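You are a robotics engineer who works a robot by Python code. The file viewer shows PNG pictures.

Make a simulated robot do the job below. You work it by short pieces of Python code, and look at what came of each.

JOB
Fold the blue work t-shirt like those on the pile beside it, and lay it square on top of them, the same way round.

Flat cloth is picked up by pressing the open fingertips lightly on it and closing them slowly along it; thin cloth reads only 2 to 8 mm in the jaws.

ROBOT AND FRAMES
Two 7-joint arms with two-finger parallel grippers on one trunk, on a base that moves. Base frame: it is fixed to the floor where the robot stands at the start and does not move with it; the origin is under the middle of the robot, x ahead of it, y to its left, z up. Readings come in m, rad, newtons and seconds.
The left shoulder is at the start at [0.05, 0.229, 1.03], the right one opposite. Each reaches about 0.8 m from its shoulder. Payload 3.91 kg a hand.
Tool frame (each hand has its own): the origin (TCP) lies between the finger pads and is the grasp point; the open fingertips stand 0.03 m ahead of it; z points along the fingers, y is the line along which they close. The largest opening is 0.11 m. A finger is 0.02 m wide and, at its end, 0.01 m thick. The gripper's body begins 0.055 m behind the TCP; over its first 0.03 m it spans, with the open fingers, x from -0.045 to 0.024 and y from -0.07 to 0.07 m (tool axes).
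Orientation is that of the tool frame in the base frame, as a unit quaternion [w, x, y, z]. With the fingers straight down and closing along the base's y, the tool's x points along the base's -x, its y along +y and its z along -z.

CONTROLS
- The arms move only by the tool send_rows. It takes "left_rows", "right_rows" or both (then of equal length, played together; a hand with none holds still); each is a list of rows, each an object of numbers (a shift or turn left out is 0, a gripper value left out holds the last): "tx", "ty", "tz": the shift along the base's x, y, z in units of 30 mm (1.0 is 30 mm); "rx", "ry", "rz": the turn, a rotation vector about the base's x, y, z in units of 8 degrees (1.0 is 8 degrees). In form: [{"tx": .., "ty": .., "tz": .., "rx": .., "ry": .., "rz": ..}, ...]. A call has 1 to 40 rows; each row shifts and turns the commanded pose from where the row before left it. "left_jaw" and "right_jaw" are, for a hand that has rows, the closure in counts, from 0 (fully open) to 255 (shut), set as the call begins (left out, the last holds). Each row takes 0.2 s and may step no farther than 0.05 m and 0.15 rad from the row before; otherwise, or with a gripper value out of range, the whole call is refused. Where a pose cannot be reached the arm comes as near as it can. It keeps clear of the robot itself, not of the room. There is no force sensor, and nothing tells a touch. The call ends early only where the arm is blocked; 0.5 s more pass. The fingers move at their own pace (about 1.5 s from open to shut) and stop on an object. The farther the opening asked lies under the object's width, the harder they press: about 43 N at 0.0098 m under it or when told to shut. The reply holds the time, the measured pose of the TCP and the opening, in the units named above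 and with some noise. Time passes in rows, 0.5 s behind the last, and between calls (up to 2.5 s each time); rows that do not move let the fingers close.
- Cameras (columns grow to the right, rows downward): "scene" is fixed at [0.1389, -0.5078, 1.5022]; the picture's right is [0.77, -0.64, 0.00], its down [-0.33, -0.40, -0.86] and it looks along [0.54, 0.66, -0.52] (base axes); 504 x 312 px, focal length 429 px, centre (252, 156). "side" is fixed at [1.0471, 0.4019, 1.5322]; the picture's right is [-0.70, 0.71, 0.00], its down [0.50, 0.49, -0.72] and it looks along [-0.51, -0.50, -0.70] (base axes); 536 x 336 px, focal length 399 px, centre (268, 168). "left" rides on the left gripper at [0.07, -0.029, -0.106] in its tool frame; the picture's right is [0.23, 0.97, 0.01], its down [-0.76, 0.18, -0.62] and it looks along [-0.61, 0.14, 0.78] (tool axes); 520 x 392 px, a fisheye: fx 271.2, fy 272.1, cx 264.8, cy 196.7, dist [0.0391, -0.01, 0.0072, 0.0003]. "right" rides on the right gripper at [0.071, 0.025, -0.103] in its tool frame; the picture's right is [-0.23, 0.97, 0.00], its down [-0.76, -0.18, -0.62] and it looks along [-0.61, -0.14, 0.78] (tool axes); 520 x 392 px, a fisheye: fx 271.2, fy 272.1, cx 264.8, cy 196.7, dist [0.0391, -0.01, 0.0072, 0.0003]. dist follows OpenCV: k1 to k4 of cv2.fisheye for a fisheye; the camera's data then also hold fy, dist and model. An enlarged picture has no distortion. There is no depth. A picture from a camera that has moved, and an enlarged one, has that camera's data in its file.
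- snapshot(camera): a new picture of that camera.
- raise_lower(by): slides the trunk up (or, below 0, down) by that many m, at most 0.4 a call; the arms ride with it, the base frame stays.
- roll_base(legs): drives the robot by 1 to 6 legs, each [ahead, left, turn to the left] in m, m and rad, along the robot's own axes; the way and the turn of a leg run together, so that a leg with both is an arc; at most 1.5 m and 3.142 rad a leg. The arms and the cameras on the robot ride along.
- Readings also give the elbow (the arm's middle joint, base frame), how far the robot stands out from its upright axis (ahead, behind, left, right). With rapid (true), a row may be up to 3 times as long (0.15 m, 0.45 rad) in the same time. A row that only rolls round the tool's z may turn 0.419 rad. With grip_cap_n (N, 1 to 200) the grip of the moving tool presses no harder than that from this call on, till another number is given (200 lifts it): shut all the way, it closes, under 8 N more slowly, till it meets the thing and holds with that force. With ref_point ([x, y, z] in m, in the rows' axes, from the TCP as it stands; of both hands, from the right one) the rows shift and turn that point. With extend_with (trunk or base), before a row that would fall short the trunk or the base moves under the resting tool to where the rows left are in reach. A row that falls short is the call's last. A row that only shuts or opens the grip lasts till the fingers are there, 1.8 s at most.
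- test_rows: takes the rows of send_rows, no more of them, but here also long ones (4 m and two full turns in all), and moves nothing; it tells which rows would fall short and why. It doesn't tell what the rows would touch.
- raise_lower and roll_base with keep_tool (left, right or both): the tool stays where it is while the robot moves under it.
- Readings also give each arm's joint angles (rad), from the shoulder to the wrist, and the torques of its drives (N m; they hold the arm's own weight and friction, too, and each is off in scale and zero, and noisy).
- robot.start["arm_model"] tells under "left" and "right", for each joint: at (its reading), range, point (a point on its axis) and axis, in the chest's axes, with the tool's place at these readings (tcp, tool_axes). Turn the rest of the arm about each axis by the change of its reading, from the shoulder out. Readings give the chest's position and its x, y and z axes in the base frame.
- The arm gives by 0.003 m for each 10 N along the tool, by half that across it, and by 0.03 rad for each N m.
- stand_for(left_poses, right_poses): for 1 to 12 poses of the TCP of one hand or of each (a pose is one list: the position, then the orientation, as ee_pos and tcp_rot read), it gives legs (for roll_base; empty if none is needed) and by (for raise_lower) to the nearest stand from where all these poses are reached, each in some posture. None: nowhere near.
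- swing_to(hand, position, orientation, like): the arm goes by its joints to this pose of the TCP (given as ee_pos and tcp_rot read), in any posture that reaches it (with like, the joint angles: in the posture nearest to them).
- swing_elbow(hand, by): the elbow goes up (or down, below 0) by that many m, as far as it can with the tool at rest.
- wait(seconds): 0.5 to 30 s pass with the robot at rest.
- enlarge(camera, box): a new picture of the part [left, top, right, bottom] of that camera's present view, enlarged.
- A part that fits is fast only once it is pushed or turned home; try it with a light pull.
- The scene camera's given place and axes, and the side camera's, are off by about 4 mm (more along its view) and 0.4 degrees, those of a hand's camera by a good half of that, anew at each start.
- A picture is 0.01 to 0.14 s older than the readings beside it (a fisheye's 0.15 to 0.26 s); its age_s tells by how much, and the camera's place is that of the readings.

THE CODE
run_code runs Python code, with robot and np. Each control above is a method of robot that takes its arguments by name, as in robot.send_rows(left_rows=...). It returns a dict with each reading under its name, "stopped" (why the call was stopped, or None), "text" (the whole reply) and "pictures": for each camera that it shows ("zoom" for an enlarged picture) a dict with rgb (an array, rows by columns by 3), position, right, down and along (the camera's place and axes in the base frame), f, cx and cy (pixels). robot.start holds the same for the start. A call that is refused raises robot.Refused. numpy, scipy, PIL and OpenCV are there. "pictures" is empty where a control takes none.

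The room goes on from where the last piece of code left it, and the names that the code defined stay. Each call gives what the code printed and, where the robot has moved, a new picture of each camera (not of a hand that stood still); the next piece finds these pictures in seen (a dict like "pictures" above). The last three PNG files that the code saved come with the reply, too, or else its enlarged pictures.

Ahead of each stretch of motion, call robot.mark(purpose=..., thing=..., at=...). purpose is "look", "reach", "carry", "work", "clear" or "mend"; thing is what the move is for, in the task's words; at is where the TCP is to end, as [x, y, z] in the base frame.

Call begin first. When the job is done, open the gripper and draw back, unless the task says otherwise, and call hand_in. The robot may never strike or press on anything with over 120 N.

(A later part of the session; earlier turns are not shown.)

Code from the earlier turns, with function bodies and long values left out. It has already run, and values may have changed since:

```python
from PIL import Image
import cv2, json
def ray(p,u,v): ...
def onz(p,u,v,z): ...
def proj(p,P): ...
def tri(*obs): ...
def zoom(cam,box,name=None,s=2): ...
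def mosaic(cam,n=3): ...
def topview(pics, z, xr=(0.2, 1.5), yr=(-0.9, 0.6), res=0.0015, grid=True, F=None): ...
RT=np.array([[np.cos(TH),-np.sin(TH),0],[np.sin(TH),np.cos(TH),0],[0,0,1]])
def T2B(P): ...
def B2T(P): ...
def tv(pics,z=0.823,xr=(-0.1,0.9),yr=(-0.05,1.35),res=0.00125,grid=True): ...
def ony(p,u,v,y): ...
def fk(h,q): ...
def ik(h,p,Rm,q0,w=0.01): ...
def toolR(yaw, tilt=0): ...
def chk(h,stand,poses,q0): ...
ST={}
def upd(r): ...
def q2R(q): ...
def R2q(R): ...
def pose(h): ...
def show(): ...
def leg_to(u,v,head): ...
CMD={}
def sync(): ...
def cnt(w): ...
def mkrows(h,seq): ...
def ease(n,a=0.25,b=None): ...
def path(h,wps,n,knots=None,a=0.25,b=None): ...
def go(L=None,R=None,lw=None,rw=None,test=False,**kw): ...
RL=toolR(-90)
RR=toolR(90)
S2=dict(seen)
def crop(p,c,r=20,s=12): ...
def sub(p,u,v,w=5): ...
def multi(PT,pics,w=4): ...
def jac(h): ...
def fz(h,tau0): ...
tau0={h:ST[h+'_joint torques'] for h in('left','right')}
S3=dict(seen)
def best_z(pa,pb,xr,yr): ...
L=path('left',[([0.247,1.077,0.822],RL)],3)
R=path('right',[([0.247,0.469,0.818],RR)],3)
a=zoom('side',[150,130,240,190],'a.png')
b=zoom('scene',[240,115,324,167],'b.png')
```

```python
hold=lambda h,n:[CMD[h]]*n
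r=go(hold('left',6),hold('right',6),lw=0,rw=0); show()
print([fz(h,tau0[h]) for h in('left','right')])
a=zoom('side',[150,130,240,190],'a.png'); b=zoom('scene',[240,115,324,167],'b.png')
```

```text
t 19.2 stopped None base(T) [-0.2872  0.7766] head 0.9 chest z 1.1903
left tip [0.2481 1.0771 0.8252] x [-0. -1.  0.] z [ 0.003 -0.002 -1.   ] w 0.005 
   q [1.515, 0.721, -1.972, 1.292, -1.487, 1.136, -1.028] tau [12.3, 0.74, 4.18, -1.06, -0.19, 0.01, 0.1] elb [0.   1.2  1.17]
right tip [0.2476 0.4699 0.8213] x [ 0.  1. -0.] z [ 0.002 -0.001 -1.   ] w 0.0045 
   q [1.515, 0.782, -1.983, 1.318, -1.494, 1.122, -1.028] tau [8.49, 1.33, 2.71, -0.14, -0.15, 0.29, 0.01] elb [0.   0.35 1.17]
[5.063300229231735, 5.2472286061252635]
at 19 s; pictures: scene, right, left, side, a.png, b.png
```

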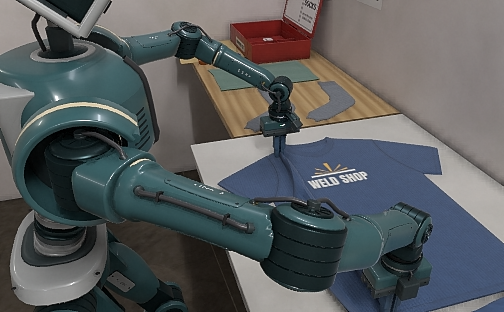

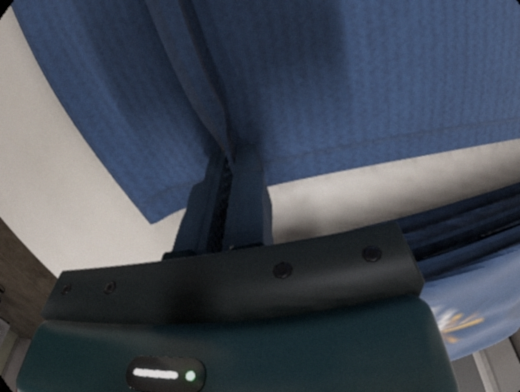

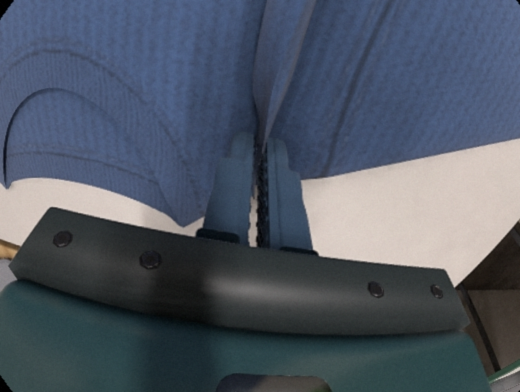

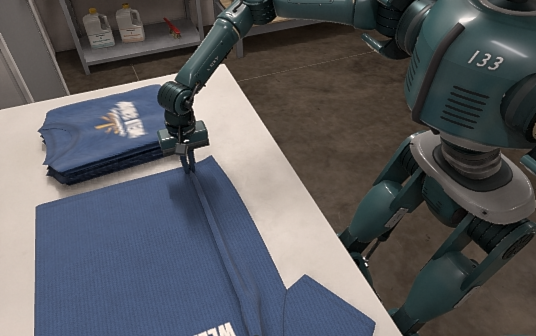

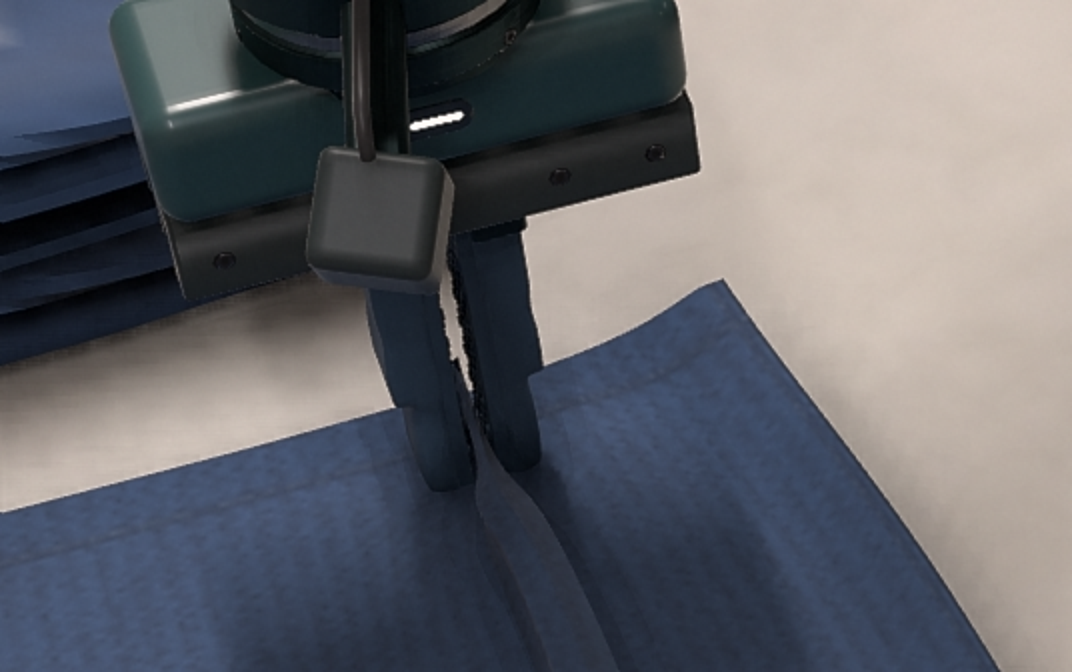

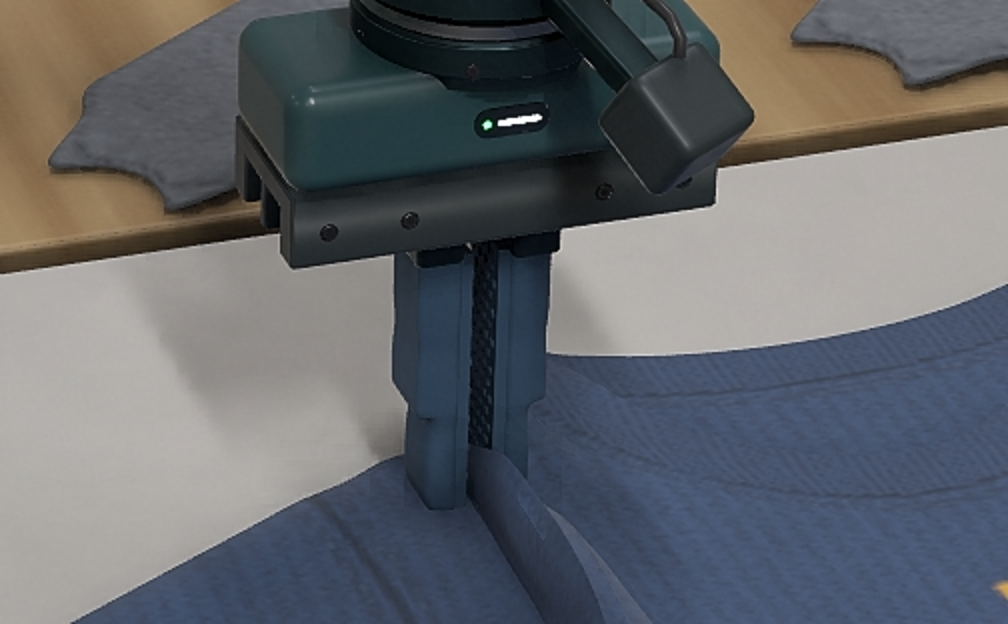

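```python
vL,vR=1.088,0.470
def both(wps,n,**kw):
    # wps: (u,z,tilt)
    L=path('left',[([u,vL,z+0.002],toolR(-90,t)) for u,z,t in wps],n,**kw)
    R=path('right',[([u,vR,z-0.002],toolR(90,t)) for u,z,t in wps],n,**kw)
    return L,R
L,R=both([(0.24,0.97,5),(0.21,1.15,28),(0.14,1.35,55),(0.41,1.07,50),(0.135,0.845,42)],38)
go(L,R,test=True)
robot.mark(purpose='work',thing='blue work t-shirt (fold the sides behind)',at=T2B([0.14,0.47,1.36]).tolist())
vL=1.085
L,R=both([(0.243,0.97,5)],8,a=0.4,b=0.2)
r=go(L,R); show()
a=zoom('scene',[300,185,504,312],'a.png')
```

```text
every row is in reach
t 21.2 stopped None base(T) [-0.2872  0.7766] head 0.9 chest z 1.1912
left tip [0.2434 1.0859 0.9716] x [-0. -1.  0.] z [ 0.084 -0.003 -0.996] w 0.005 
   q [1.813, 0.874, -1.927, 1.525, -1.452, 1.339, -0.969] tau [14.18, -1.27, 6.83, -1.76, -0.25, -0.04, 0.08] elb [-0.03  1.24  1.24]
right tip [0.2435 0.4708 0.9682] x [ 0.  1. -0.] z [ 0.081 -0.004 -0.997] w 0.0042 
   q [1.801, 0.925, -1.913, 1.559, -1.48, 1.353, -0.946] tau [9.94, -0.39, 4.94, -1.17, -0.19, 0.15, -0.07] elb [-0.03  0.32  1.23]
at 21 s; pictures: scene, right, left, side, a.png
```

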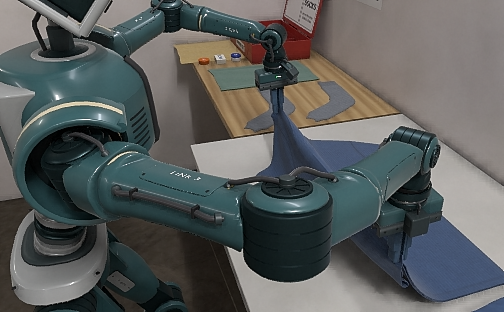

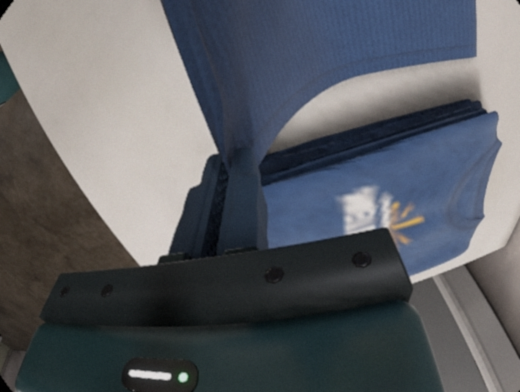

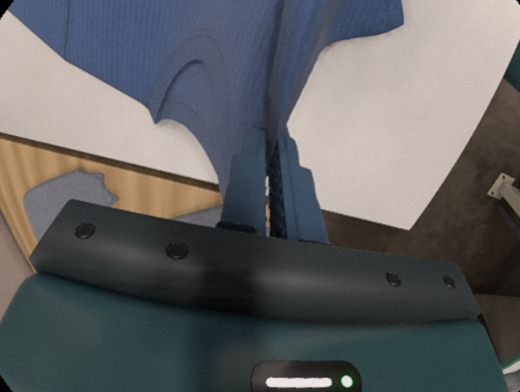

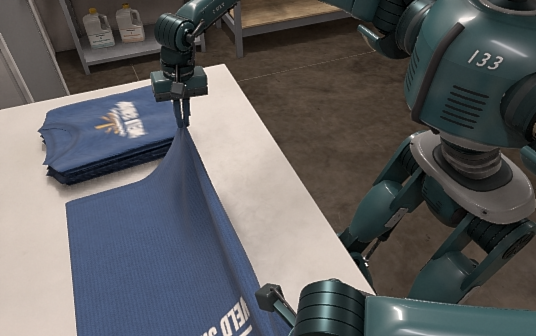

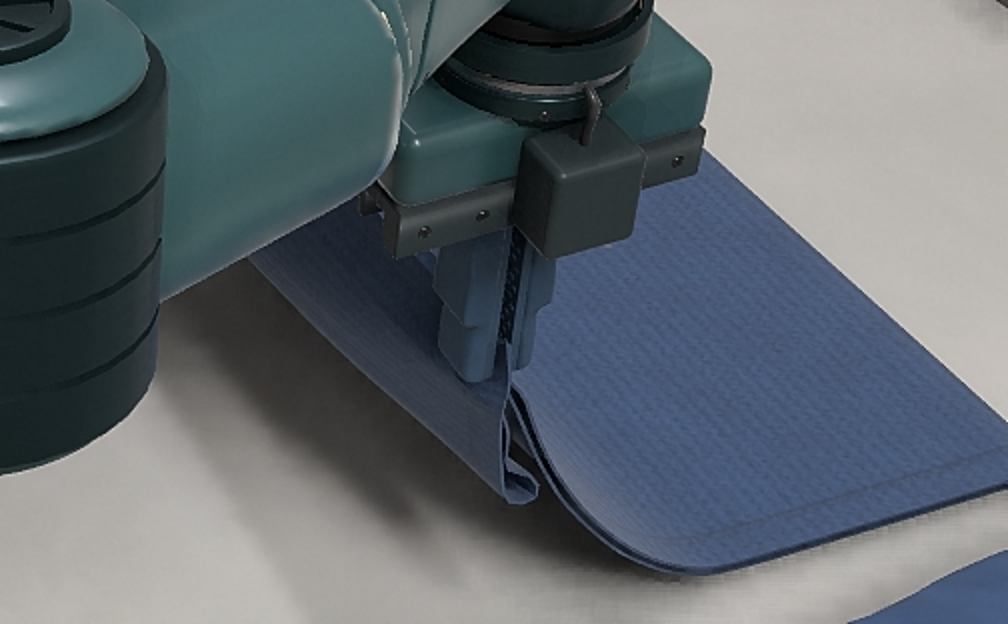

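```python
vL=1.089
L,R=both([(0.21,1.15,26),(0.14,1.345,50)],18,a=0.2,b=0.45)
r=go(L,R); show()
a=zoom('scene',[150,60,504,312],'a.png'); b=zoom('side',[60,0,460,336],'b.png')
```

```text
t 25.8 stopped None base(T) [-0.2872  0.7766] head 0.9 chest z 1.1905
left tip [0.1403 1.0897 1.3466] x [-0. -1.  0.] z [ 0.766 -0.004 -0.642] w 0.0045 
   q [2.494, 1.173, -1.532, 1.962, -1.51, 1.632, -0.787] tau [7.2, -5.5, 4.81, -3.38, -0.87, -0.62, 0.1] elb [-0.16  1.29  1.3 ]
right tip [0.1409 0.4708 1.3433] x [-0.    1.   -0.01] z [ 0.763 -0.    -0.646] w 0.0042 
   q [2.478, 1.196, -1.496, 1.986, -1.52, 1.677, -0.773] tau [5.37, -3.37, 3.22, -2.76, -0.8, -0.39, 0.04] elb [-0.14  0.27  1.3 ]
at 26 s; pictures: scene, right, left, side, a.png, b.png
```

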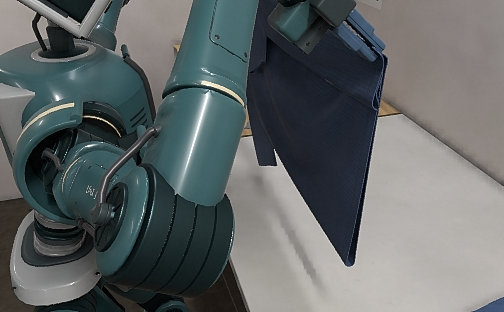

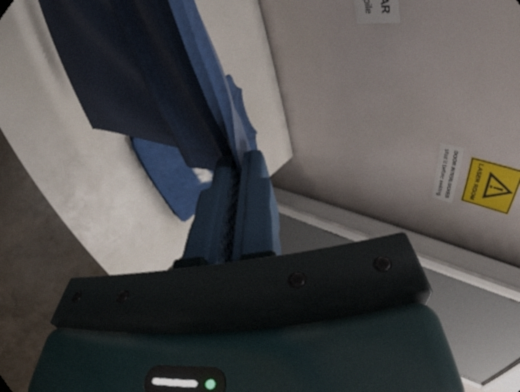

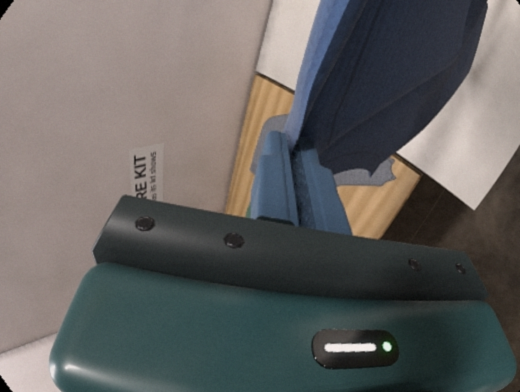

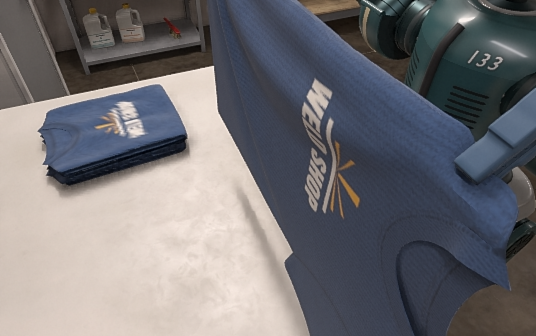

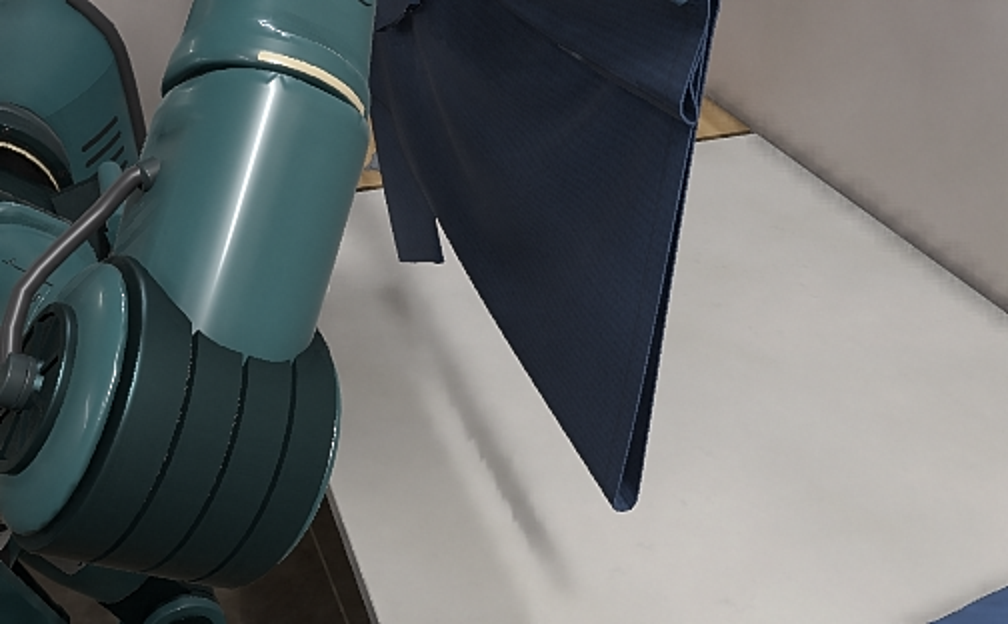

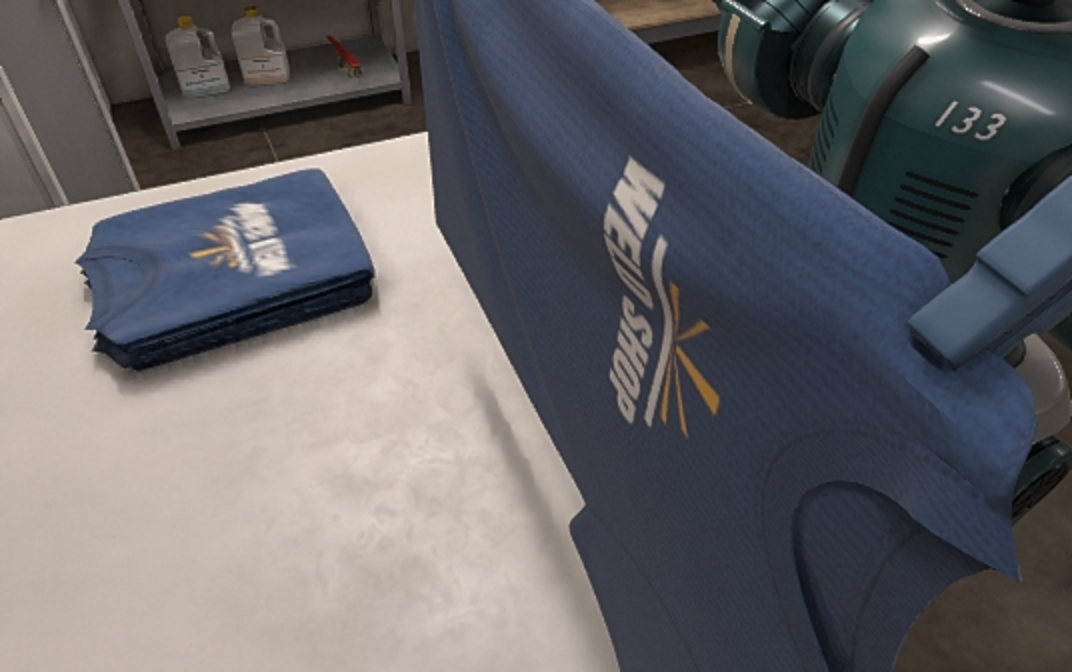

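```python
def triT(*o):
    X,e=tri(*o); return B2T(X).round(4),np.round(e,4)
print('hem corner',triT((a,625/2,510/2),(b,437/2,228/2)))
print('armpit',triT((a,437/2,218/2),(b,586/2,505/2)))
print('sleeve low corner',triT((a,443/2,262/2),(b,570/2,525/2)))
def onu(p,uu,vv,u):
    o,d=ray(p,uu,vv); o=B2T(o); d=RT.T@d; return o+d*(u-o[0])/d[0]
def onv(p,uu,vv,v):
    o,d=ray(p,uu,vv); o=B2T(o); d=RT.T@d; return o+d*(v-o[1])/d[1]
print('tip',onv(a,399/2,260/2,0.985),onu(a,399/2,260/2,0.14))
print('flap corner',onv(a,690/2,123/2,0.447))
```

```text
hem corner (array([0.1543, 0.4705, 0.9735]), array([0.0003, 0.0003]))
armpit (array([0.1594, 0.8802, 0.9735]), array([0.0038, 0.0038]))
sleeve low corner (array([0.1645, 0.8674, 0.9283]), array([0.0019, 0.0019]))
tip [0.1577 0.985  0.8602] [0.14   0.9298 0.897 ]
flap corner [0.1397 0.447  1.2728]
at 26 s; pictures: none, as the robot has not moved
```

```python
robot.mark(purpose='work',thing='blue work t-shirt (lay the far side under)',at=T2B([0.38,0.47,1.105]).tolist())
L,R=both([(0.185,1.308,50),(0.40,1.085,45)],18,a=0.25,b=0.35)
r=go(L,R); show()
a=zoom('scene',[200,110,504,312],'a.png'); b=zoom('side',[0,60,400,336],'b.png')
```

```text
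t 30.2 stopped None base(T) [-0.2872  0.7766] head 0.9 chest z 1.1901
left tip [0.4011 1.0891 1.0871] x [-0. -1.  0.] z [ 0.711 -0.002 -0.703] w 0.0045 
   q [1.841, 0.827, -1.829, 1.407, -1.868, 0.892, -0.855] tau [15.03, -1.52, 7.11, -2.15, -0.58, -0.46, 0.09] elb [-0.02  1.23  1.24]
right tip [0.4006 0.4706 1.0832] x [-0.  1. -0.] z [ 0.71  -0.    -0.705] w 0.0042 
   q [1.841, 0.876, -1.827, 1.449, -1.899, 0.908, -0.826] tau [11.3, 0.36, 5.03, -1.21, -0.64, -0.35, 0.04] elb [-0.02  0.33  1.24]
at 30 s; pictures: scene, right, left, side, a.png, b.png
```

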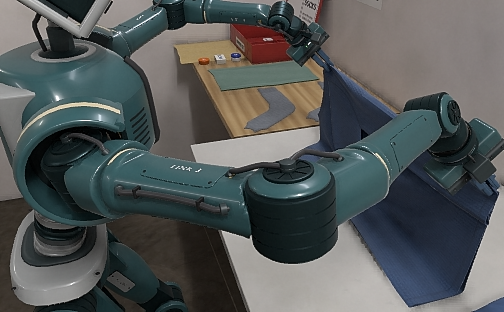

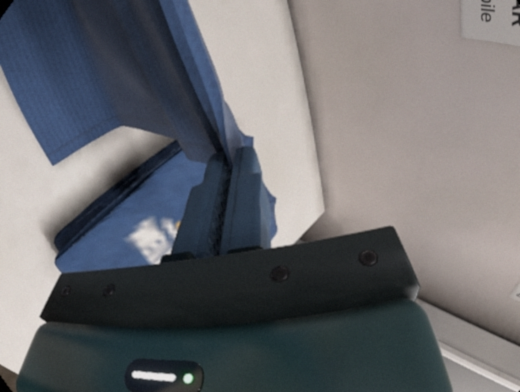

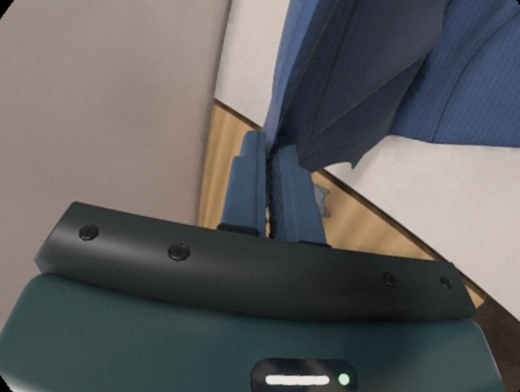

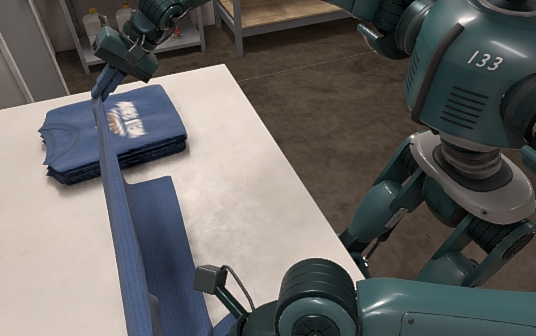

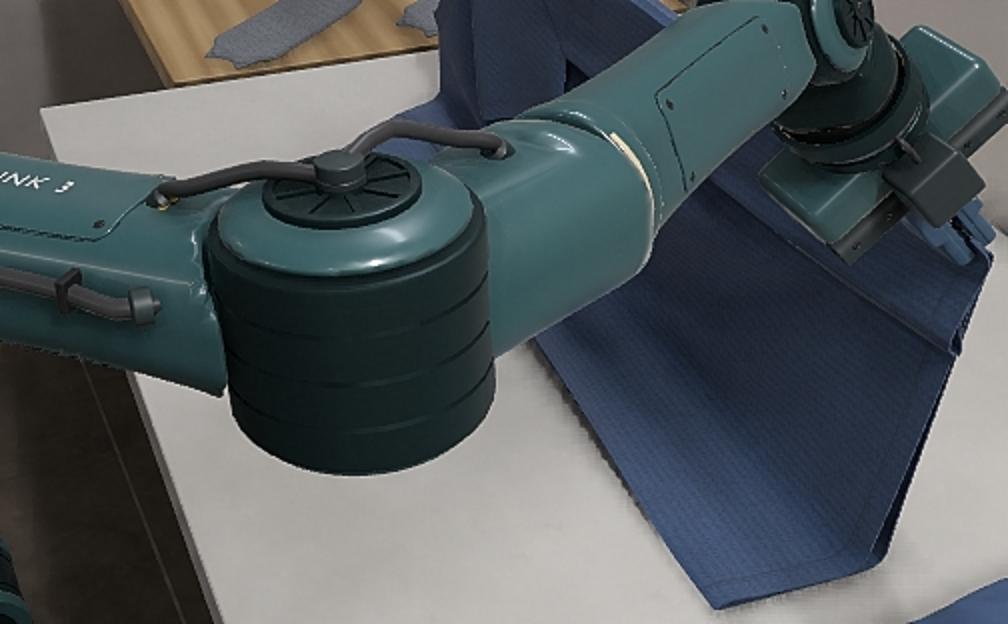

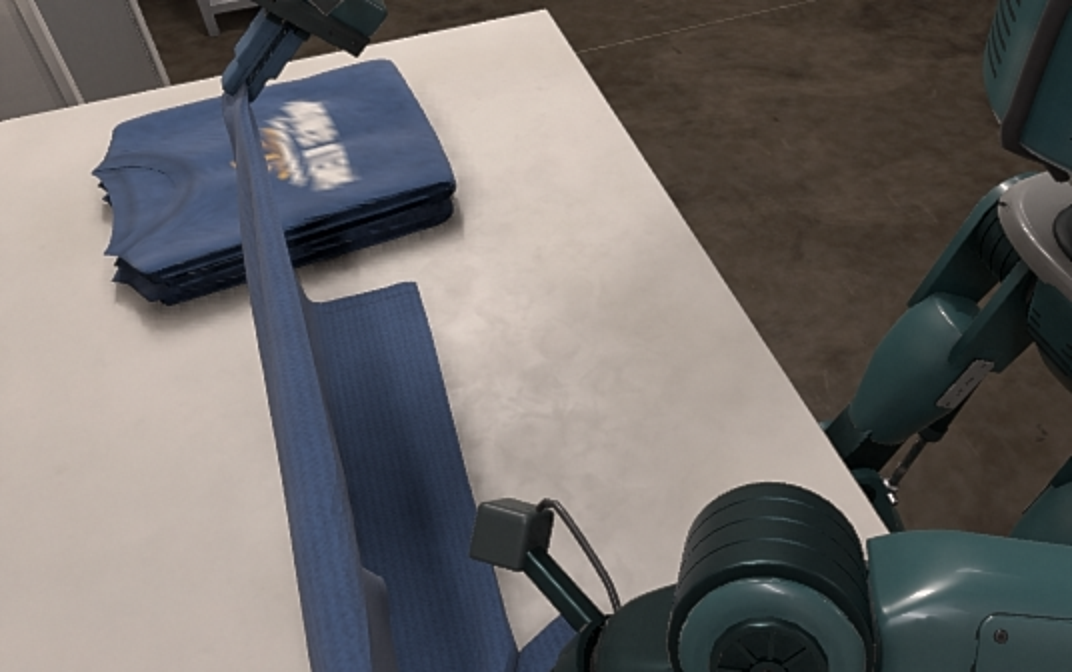

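```python
S4=dict(seen)
print('hem corner',triT((a,716/2,608/2),(b,415/2,282/2)),B2T(onz(b,415/2,282/2,0.826)),B2T(onz(S4['right'],53,165,0.824)))
print('armpit',B2T(onz(b,518/2,652/2,0.826)))
print('left cam shoulder pt',B2T(onz(S4['left'],437,141,0.828)))
Image.fromarray(tv([S4['left']],z=0.828,xr=(0.05,0.6),yr=(0.8,1.3),res=0.0007)).save('a.png')
Image.fromarray(tv([S4['right']],z=0.824,xr=(0.05,0.6),yr=(0.3,0.8),res=0.0007)).save('b.png')
Image.fromarray(S4['left']['rgb']).resize((1040,784),Image.BICUBIC).save('c.png')
```

```text
hem corner (array([0.2968, 0.4681, 0.8234]), array([0.0044, 0.0044])) [0.2933 0.474  0.826 ] [0.2965 0.4654 0.824 ]
armpit [0.3088 0.8832 0.826 ]
left cam shoulder pt [0.3463 1.0938 0.828 ]
at 30 s; pictures: a.png, b.png, c.png
```

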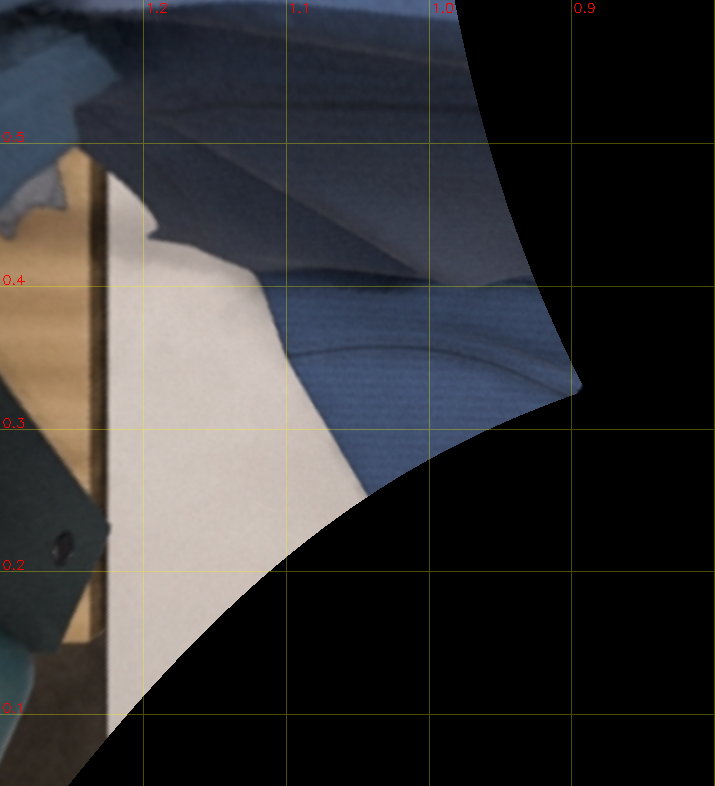

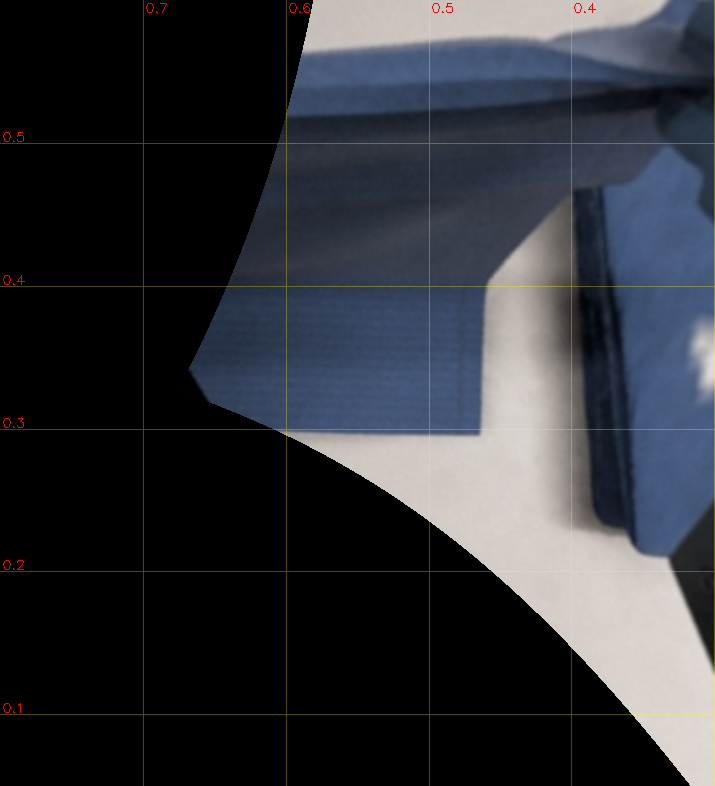

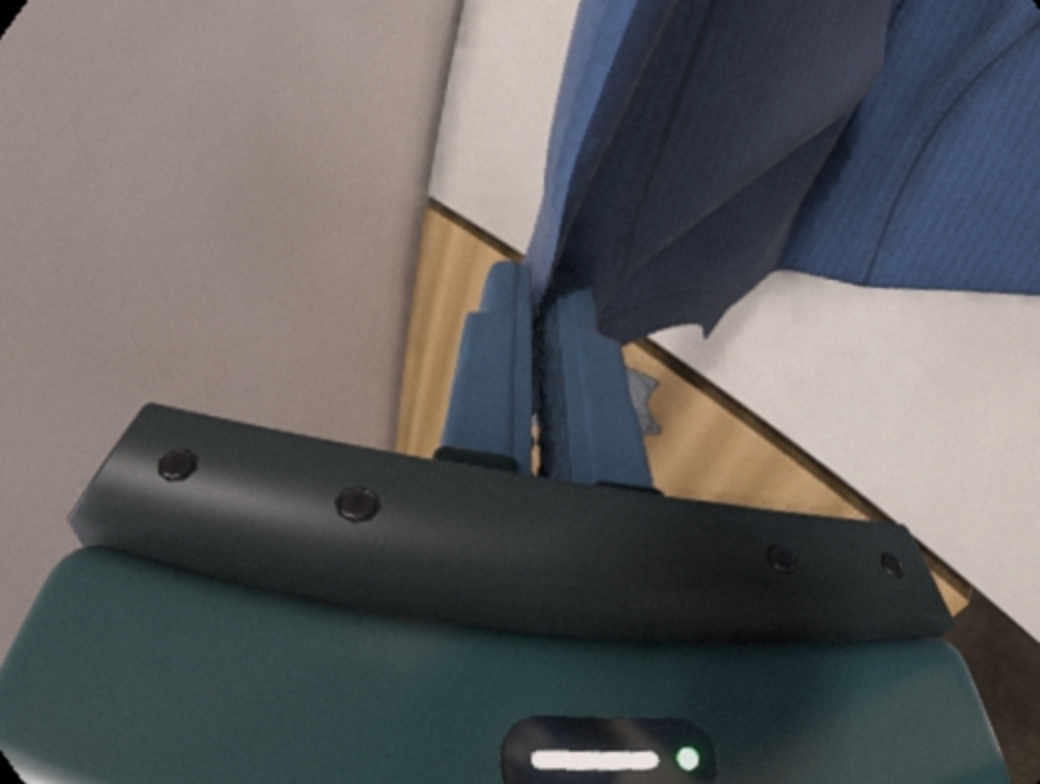

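```python
robot.mark(purpose='work',thing='blue work t-shirt (lay the front over the folded sides)',at=T2B([0.135,0.482,0.862]).tolist())
L=path('left',[([0.285,1.096,0.975],toolR(-90,44)),([0.168,1.101,0.843],toolR(-90,42))],20,a=0.25,b=0.4)
R=path('right',[([0.275,0.477,0.970],toolR(90,44)),([0.154,0.482,0.839],toolR(90,42))],20,a=0.25,b=0.4)
t=go(L,R,test=True)
if 'every row' in t['text']:
    r=go(L,R); show()
    Image.fromarray(tv(mosaic('scene'),z=0.83,xr=(-0.05,0.55),yr=(0.35,1.25),res=0.0009)).save('a.png')
    Image.fromarray(tv(mosaic('side'),z=0.83,xr=(-0.05,0.55),yr=(0.35,1.25),res=0.0009)).save('b.png')
```

```text
every row is in reach
t 36.3 stopped None base(T) [-0.2872  0.7766] head 0.9 chest z 1.1899
left tip [0.1687 1.1015 0.8436] x [ 0. -1.  0.] z [ 0.674 -0.    -0.739] w 0.0045 
   q [1.152, 1.311, -1.792, 2.133, -2.868, 0.812, -0.14] tau [7.98, 4.27, 5.29, 1.11, -0.58, -0.1, 0.12] elb [-0.15  1.3   1.15]
right tip [0.1552 0.4828 0.8397] x [-0.  1. -0.] z [ 0.671  0.002 -0.741] w 0.0042 
   q [0.033, 1.134, -0.569, 2.21, -2.864, 1.004, -0.522] tau [4.7, 5.46, 3.36, 2.97, -0.64, -0.32, 0.01] elb [-0.2   0.27  1.05]
at 37 s; pictures: scene, right, left, side, a.png, b.png
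```

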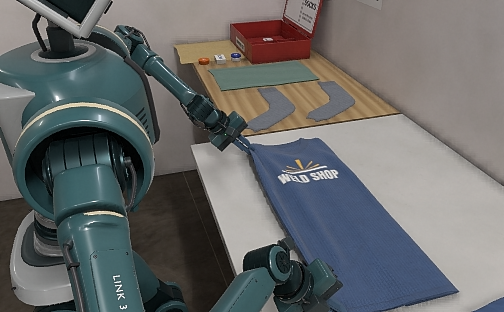

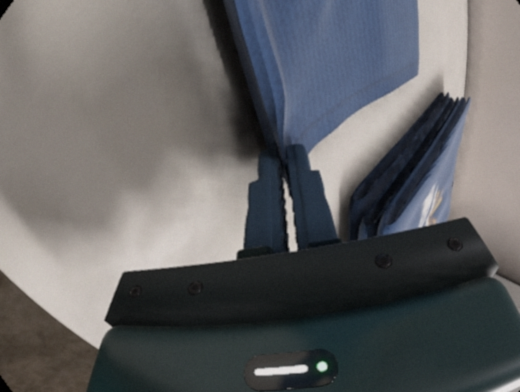

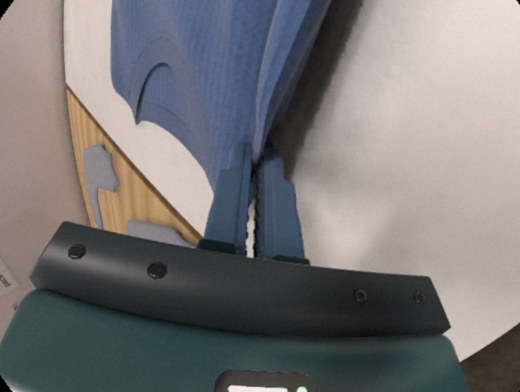

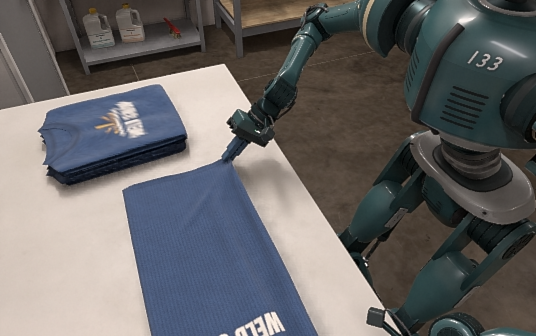

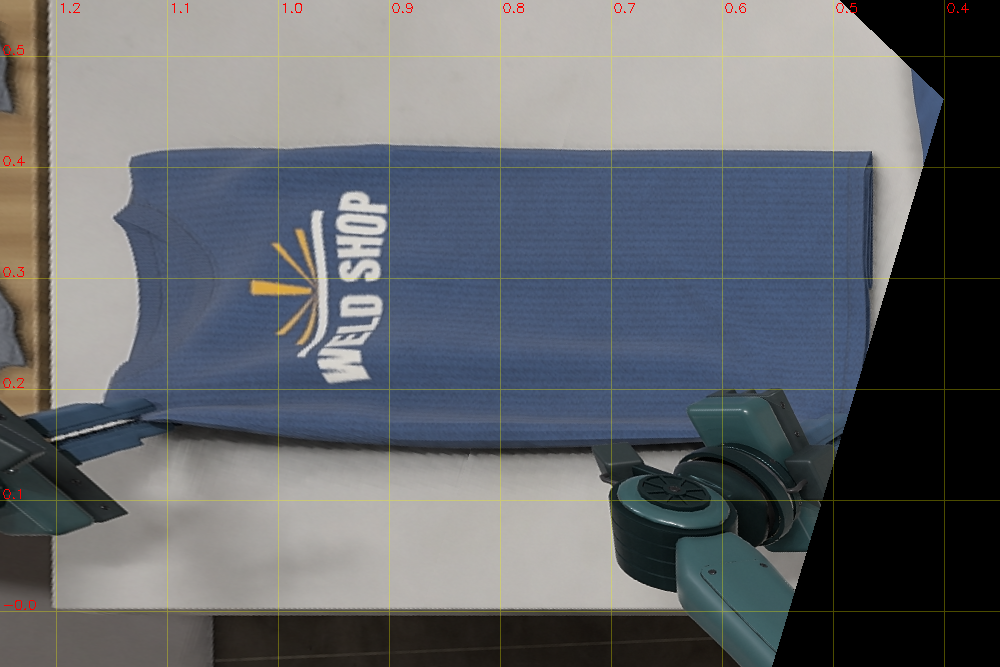

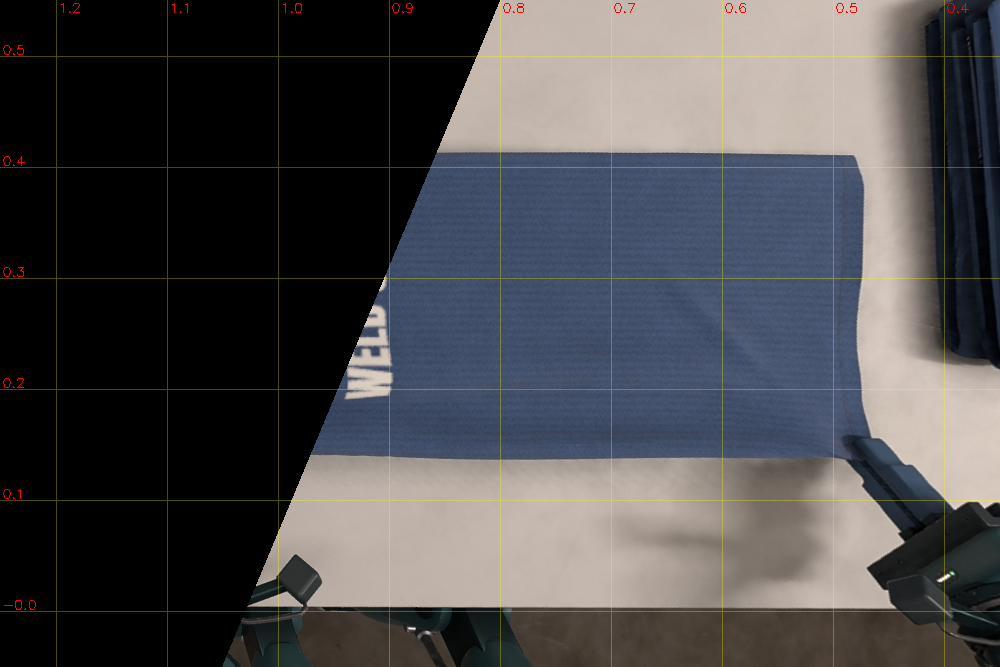

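```python
a=zoom('scene',[225,120,375,213],'a.png'); b=zoom('scene',[330,235,470,312],'b.png')
Image.fromarray(seen['left']['rgb']).resize((1040,784),Image.BICUBIC).save('c.png')
```

```text
at 37 s; pictures: a.png, b.png, c.png
```

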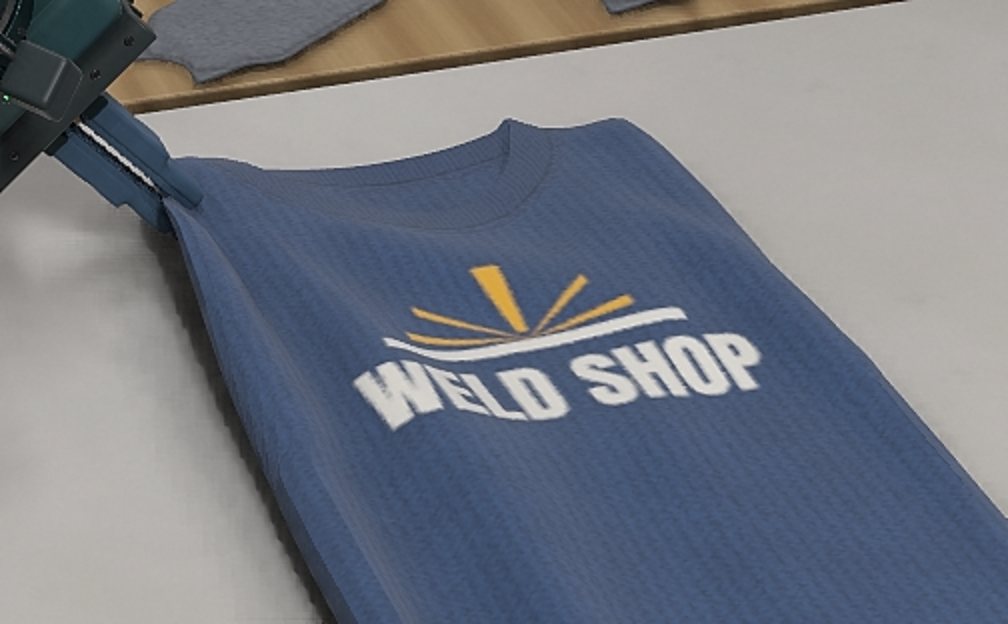

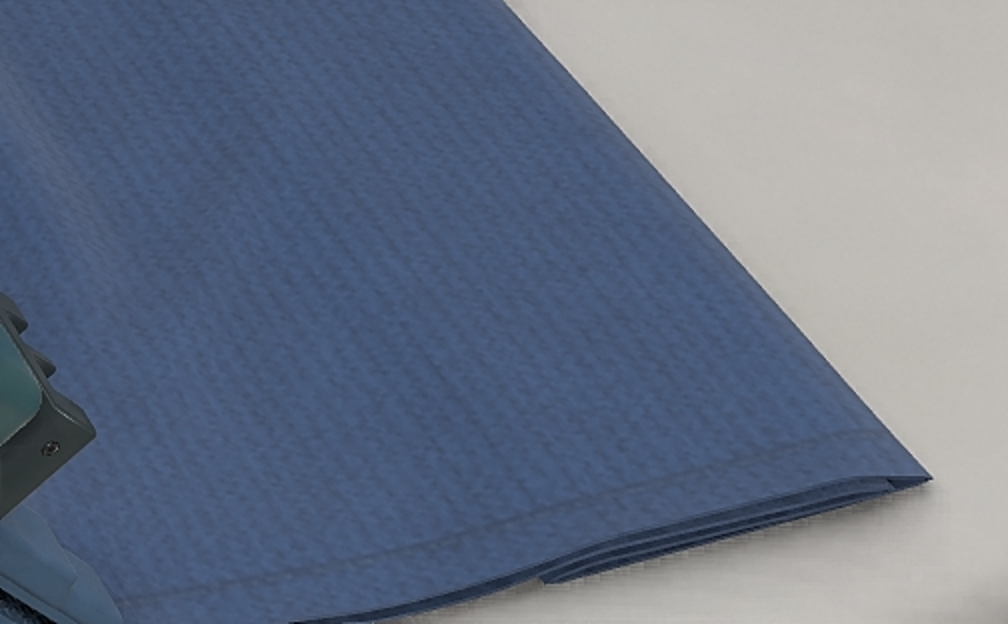

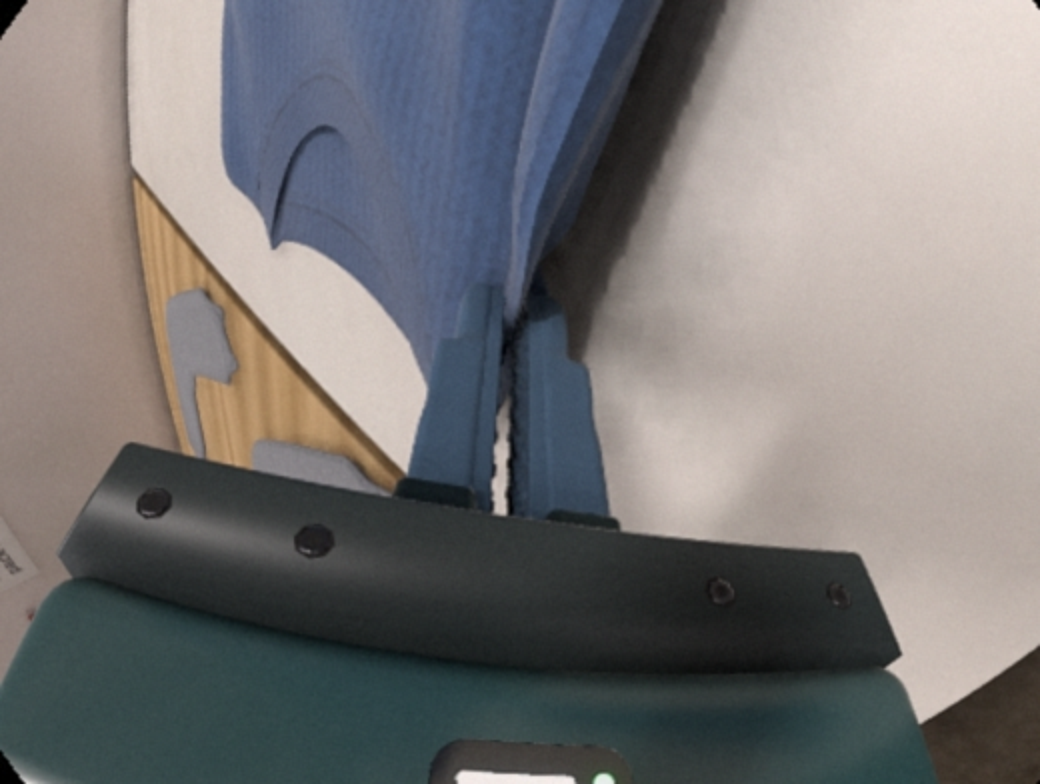

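```python
L=path('left',[([0.161,1.096,0.842],toolR(-90,41))],3)
R=path('right',[([0.153,0.485,0.838],toolR(90,41))],3)
r=go(L,R)
robot.mark(purpose='clear',thing='blue work t-shirt',at=T2B([0.09,0.485,0.93]).tolist())
L=hold('left',2)+path('left',[([0.133,1.096,0.868],toolR(-90,37)),([0.112,1.094,0.91],toolR(-90,26))],8,a=0.4,b=0.2)
R=hold('right',2)+path('right',[([0.125,0.485,0.864],toolR(90,37)),([0.104,0.487,0.906],toolR(90,26))],8,a=0.4,b=0.2)
t=go(L,R,test=True)
if 'every row' in t['text']:
    r=go(L,R,lw=0.03,rw=0.03); show()
    Image.fromarray(tv(mosaic('scene'),z=0.832,xr=(-0.05,0.55),yr=(0.35,1.25),res=0.0009)).save('a.png')
    Image.fromarray(tv(mosaic('side'),z=0.832,xr=(-0.05,0.55),yr=(0.35,1.25),res=0.0009)).save('b.png')
    c=zoom('scene',[220,120,504,312],'c.png')
```

```text
every row is in reach
t 40.5 stopped None base(T) [-0.2872  0.7766] head 0.9 chest z 1.1899
left tip [0.1126 1.0948 0.9106] x [-0.01 -1.   -0.  ] z [ 0.436 -0.001 -0.9  ] w 0.0305 
   q [1.36, 1.429, -1.676, 2.321, -2.203, 1.103, -0.541] tau [6.39, 1.28, 5.57, 0.62, -0.46, -0.3, 0.15] elb [-0.18  1.31  1.18]
right tip [0.1046 0.4877 0.9064] x [0. 1. 0.] z [ 0.441  0.001 -0.897] w 0.0302 
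   q [0.223, 1.269, -0.482, 2.395, -2.32, 1.354, -0.606] tau [4.87, 5.59, 3.41, 2.2, -0.53, -0.14, 0.05] elb [-0.19  0.26  1.1 ]
at 41 s; pictures: scene, right, left, side, a.png, b.png, c.png
```

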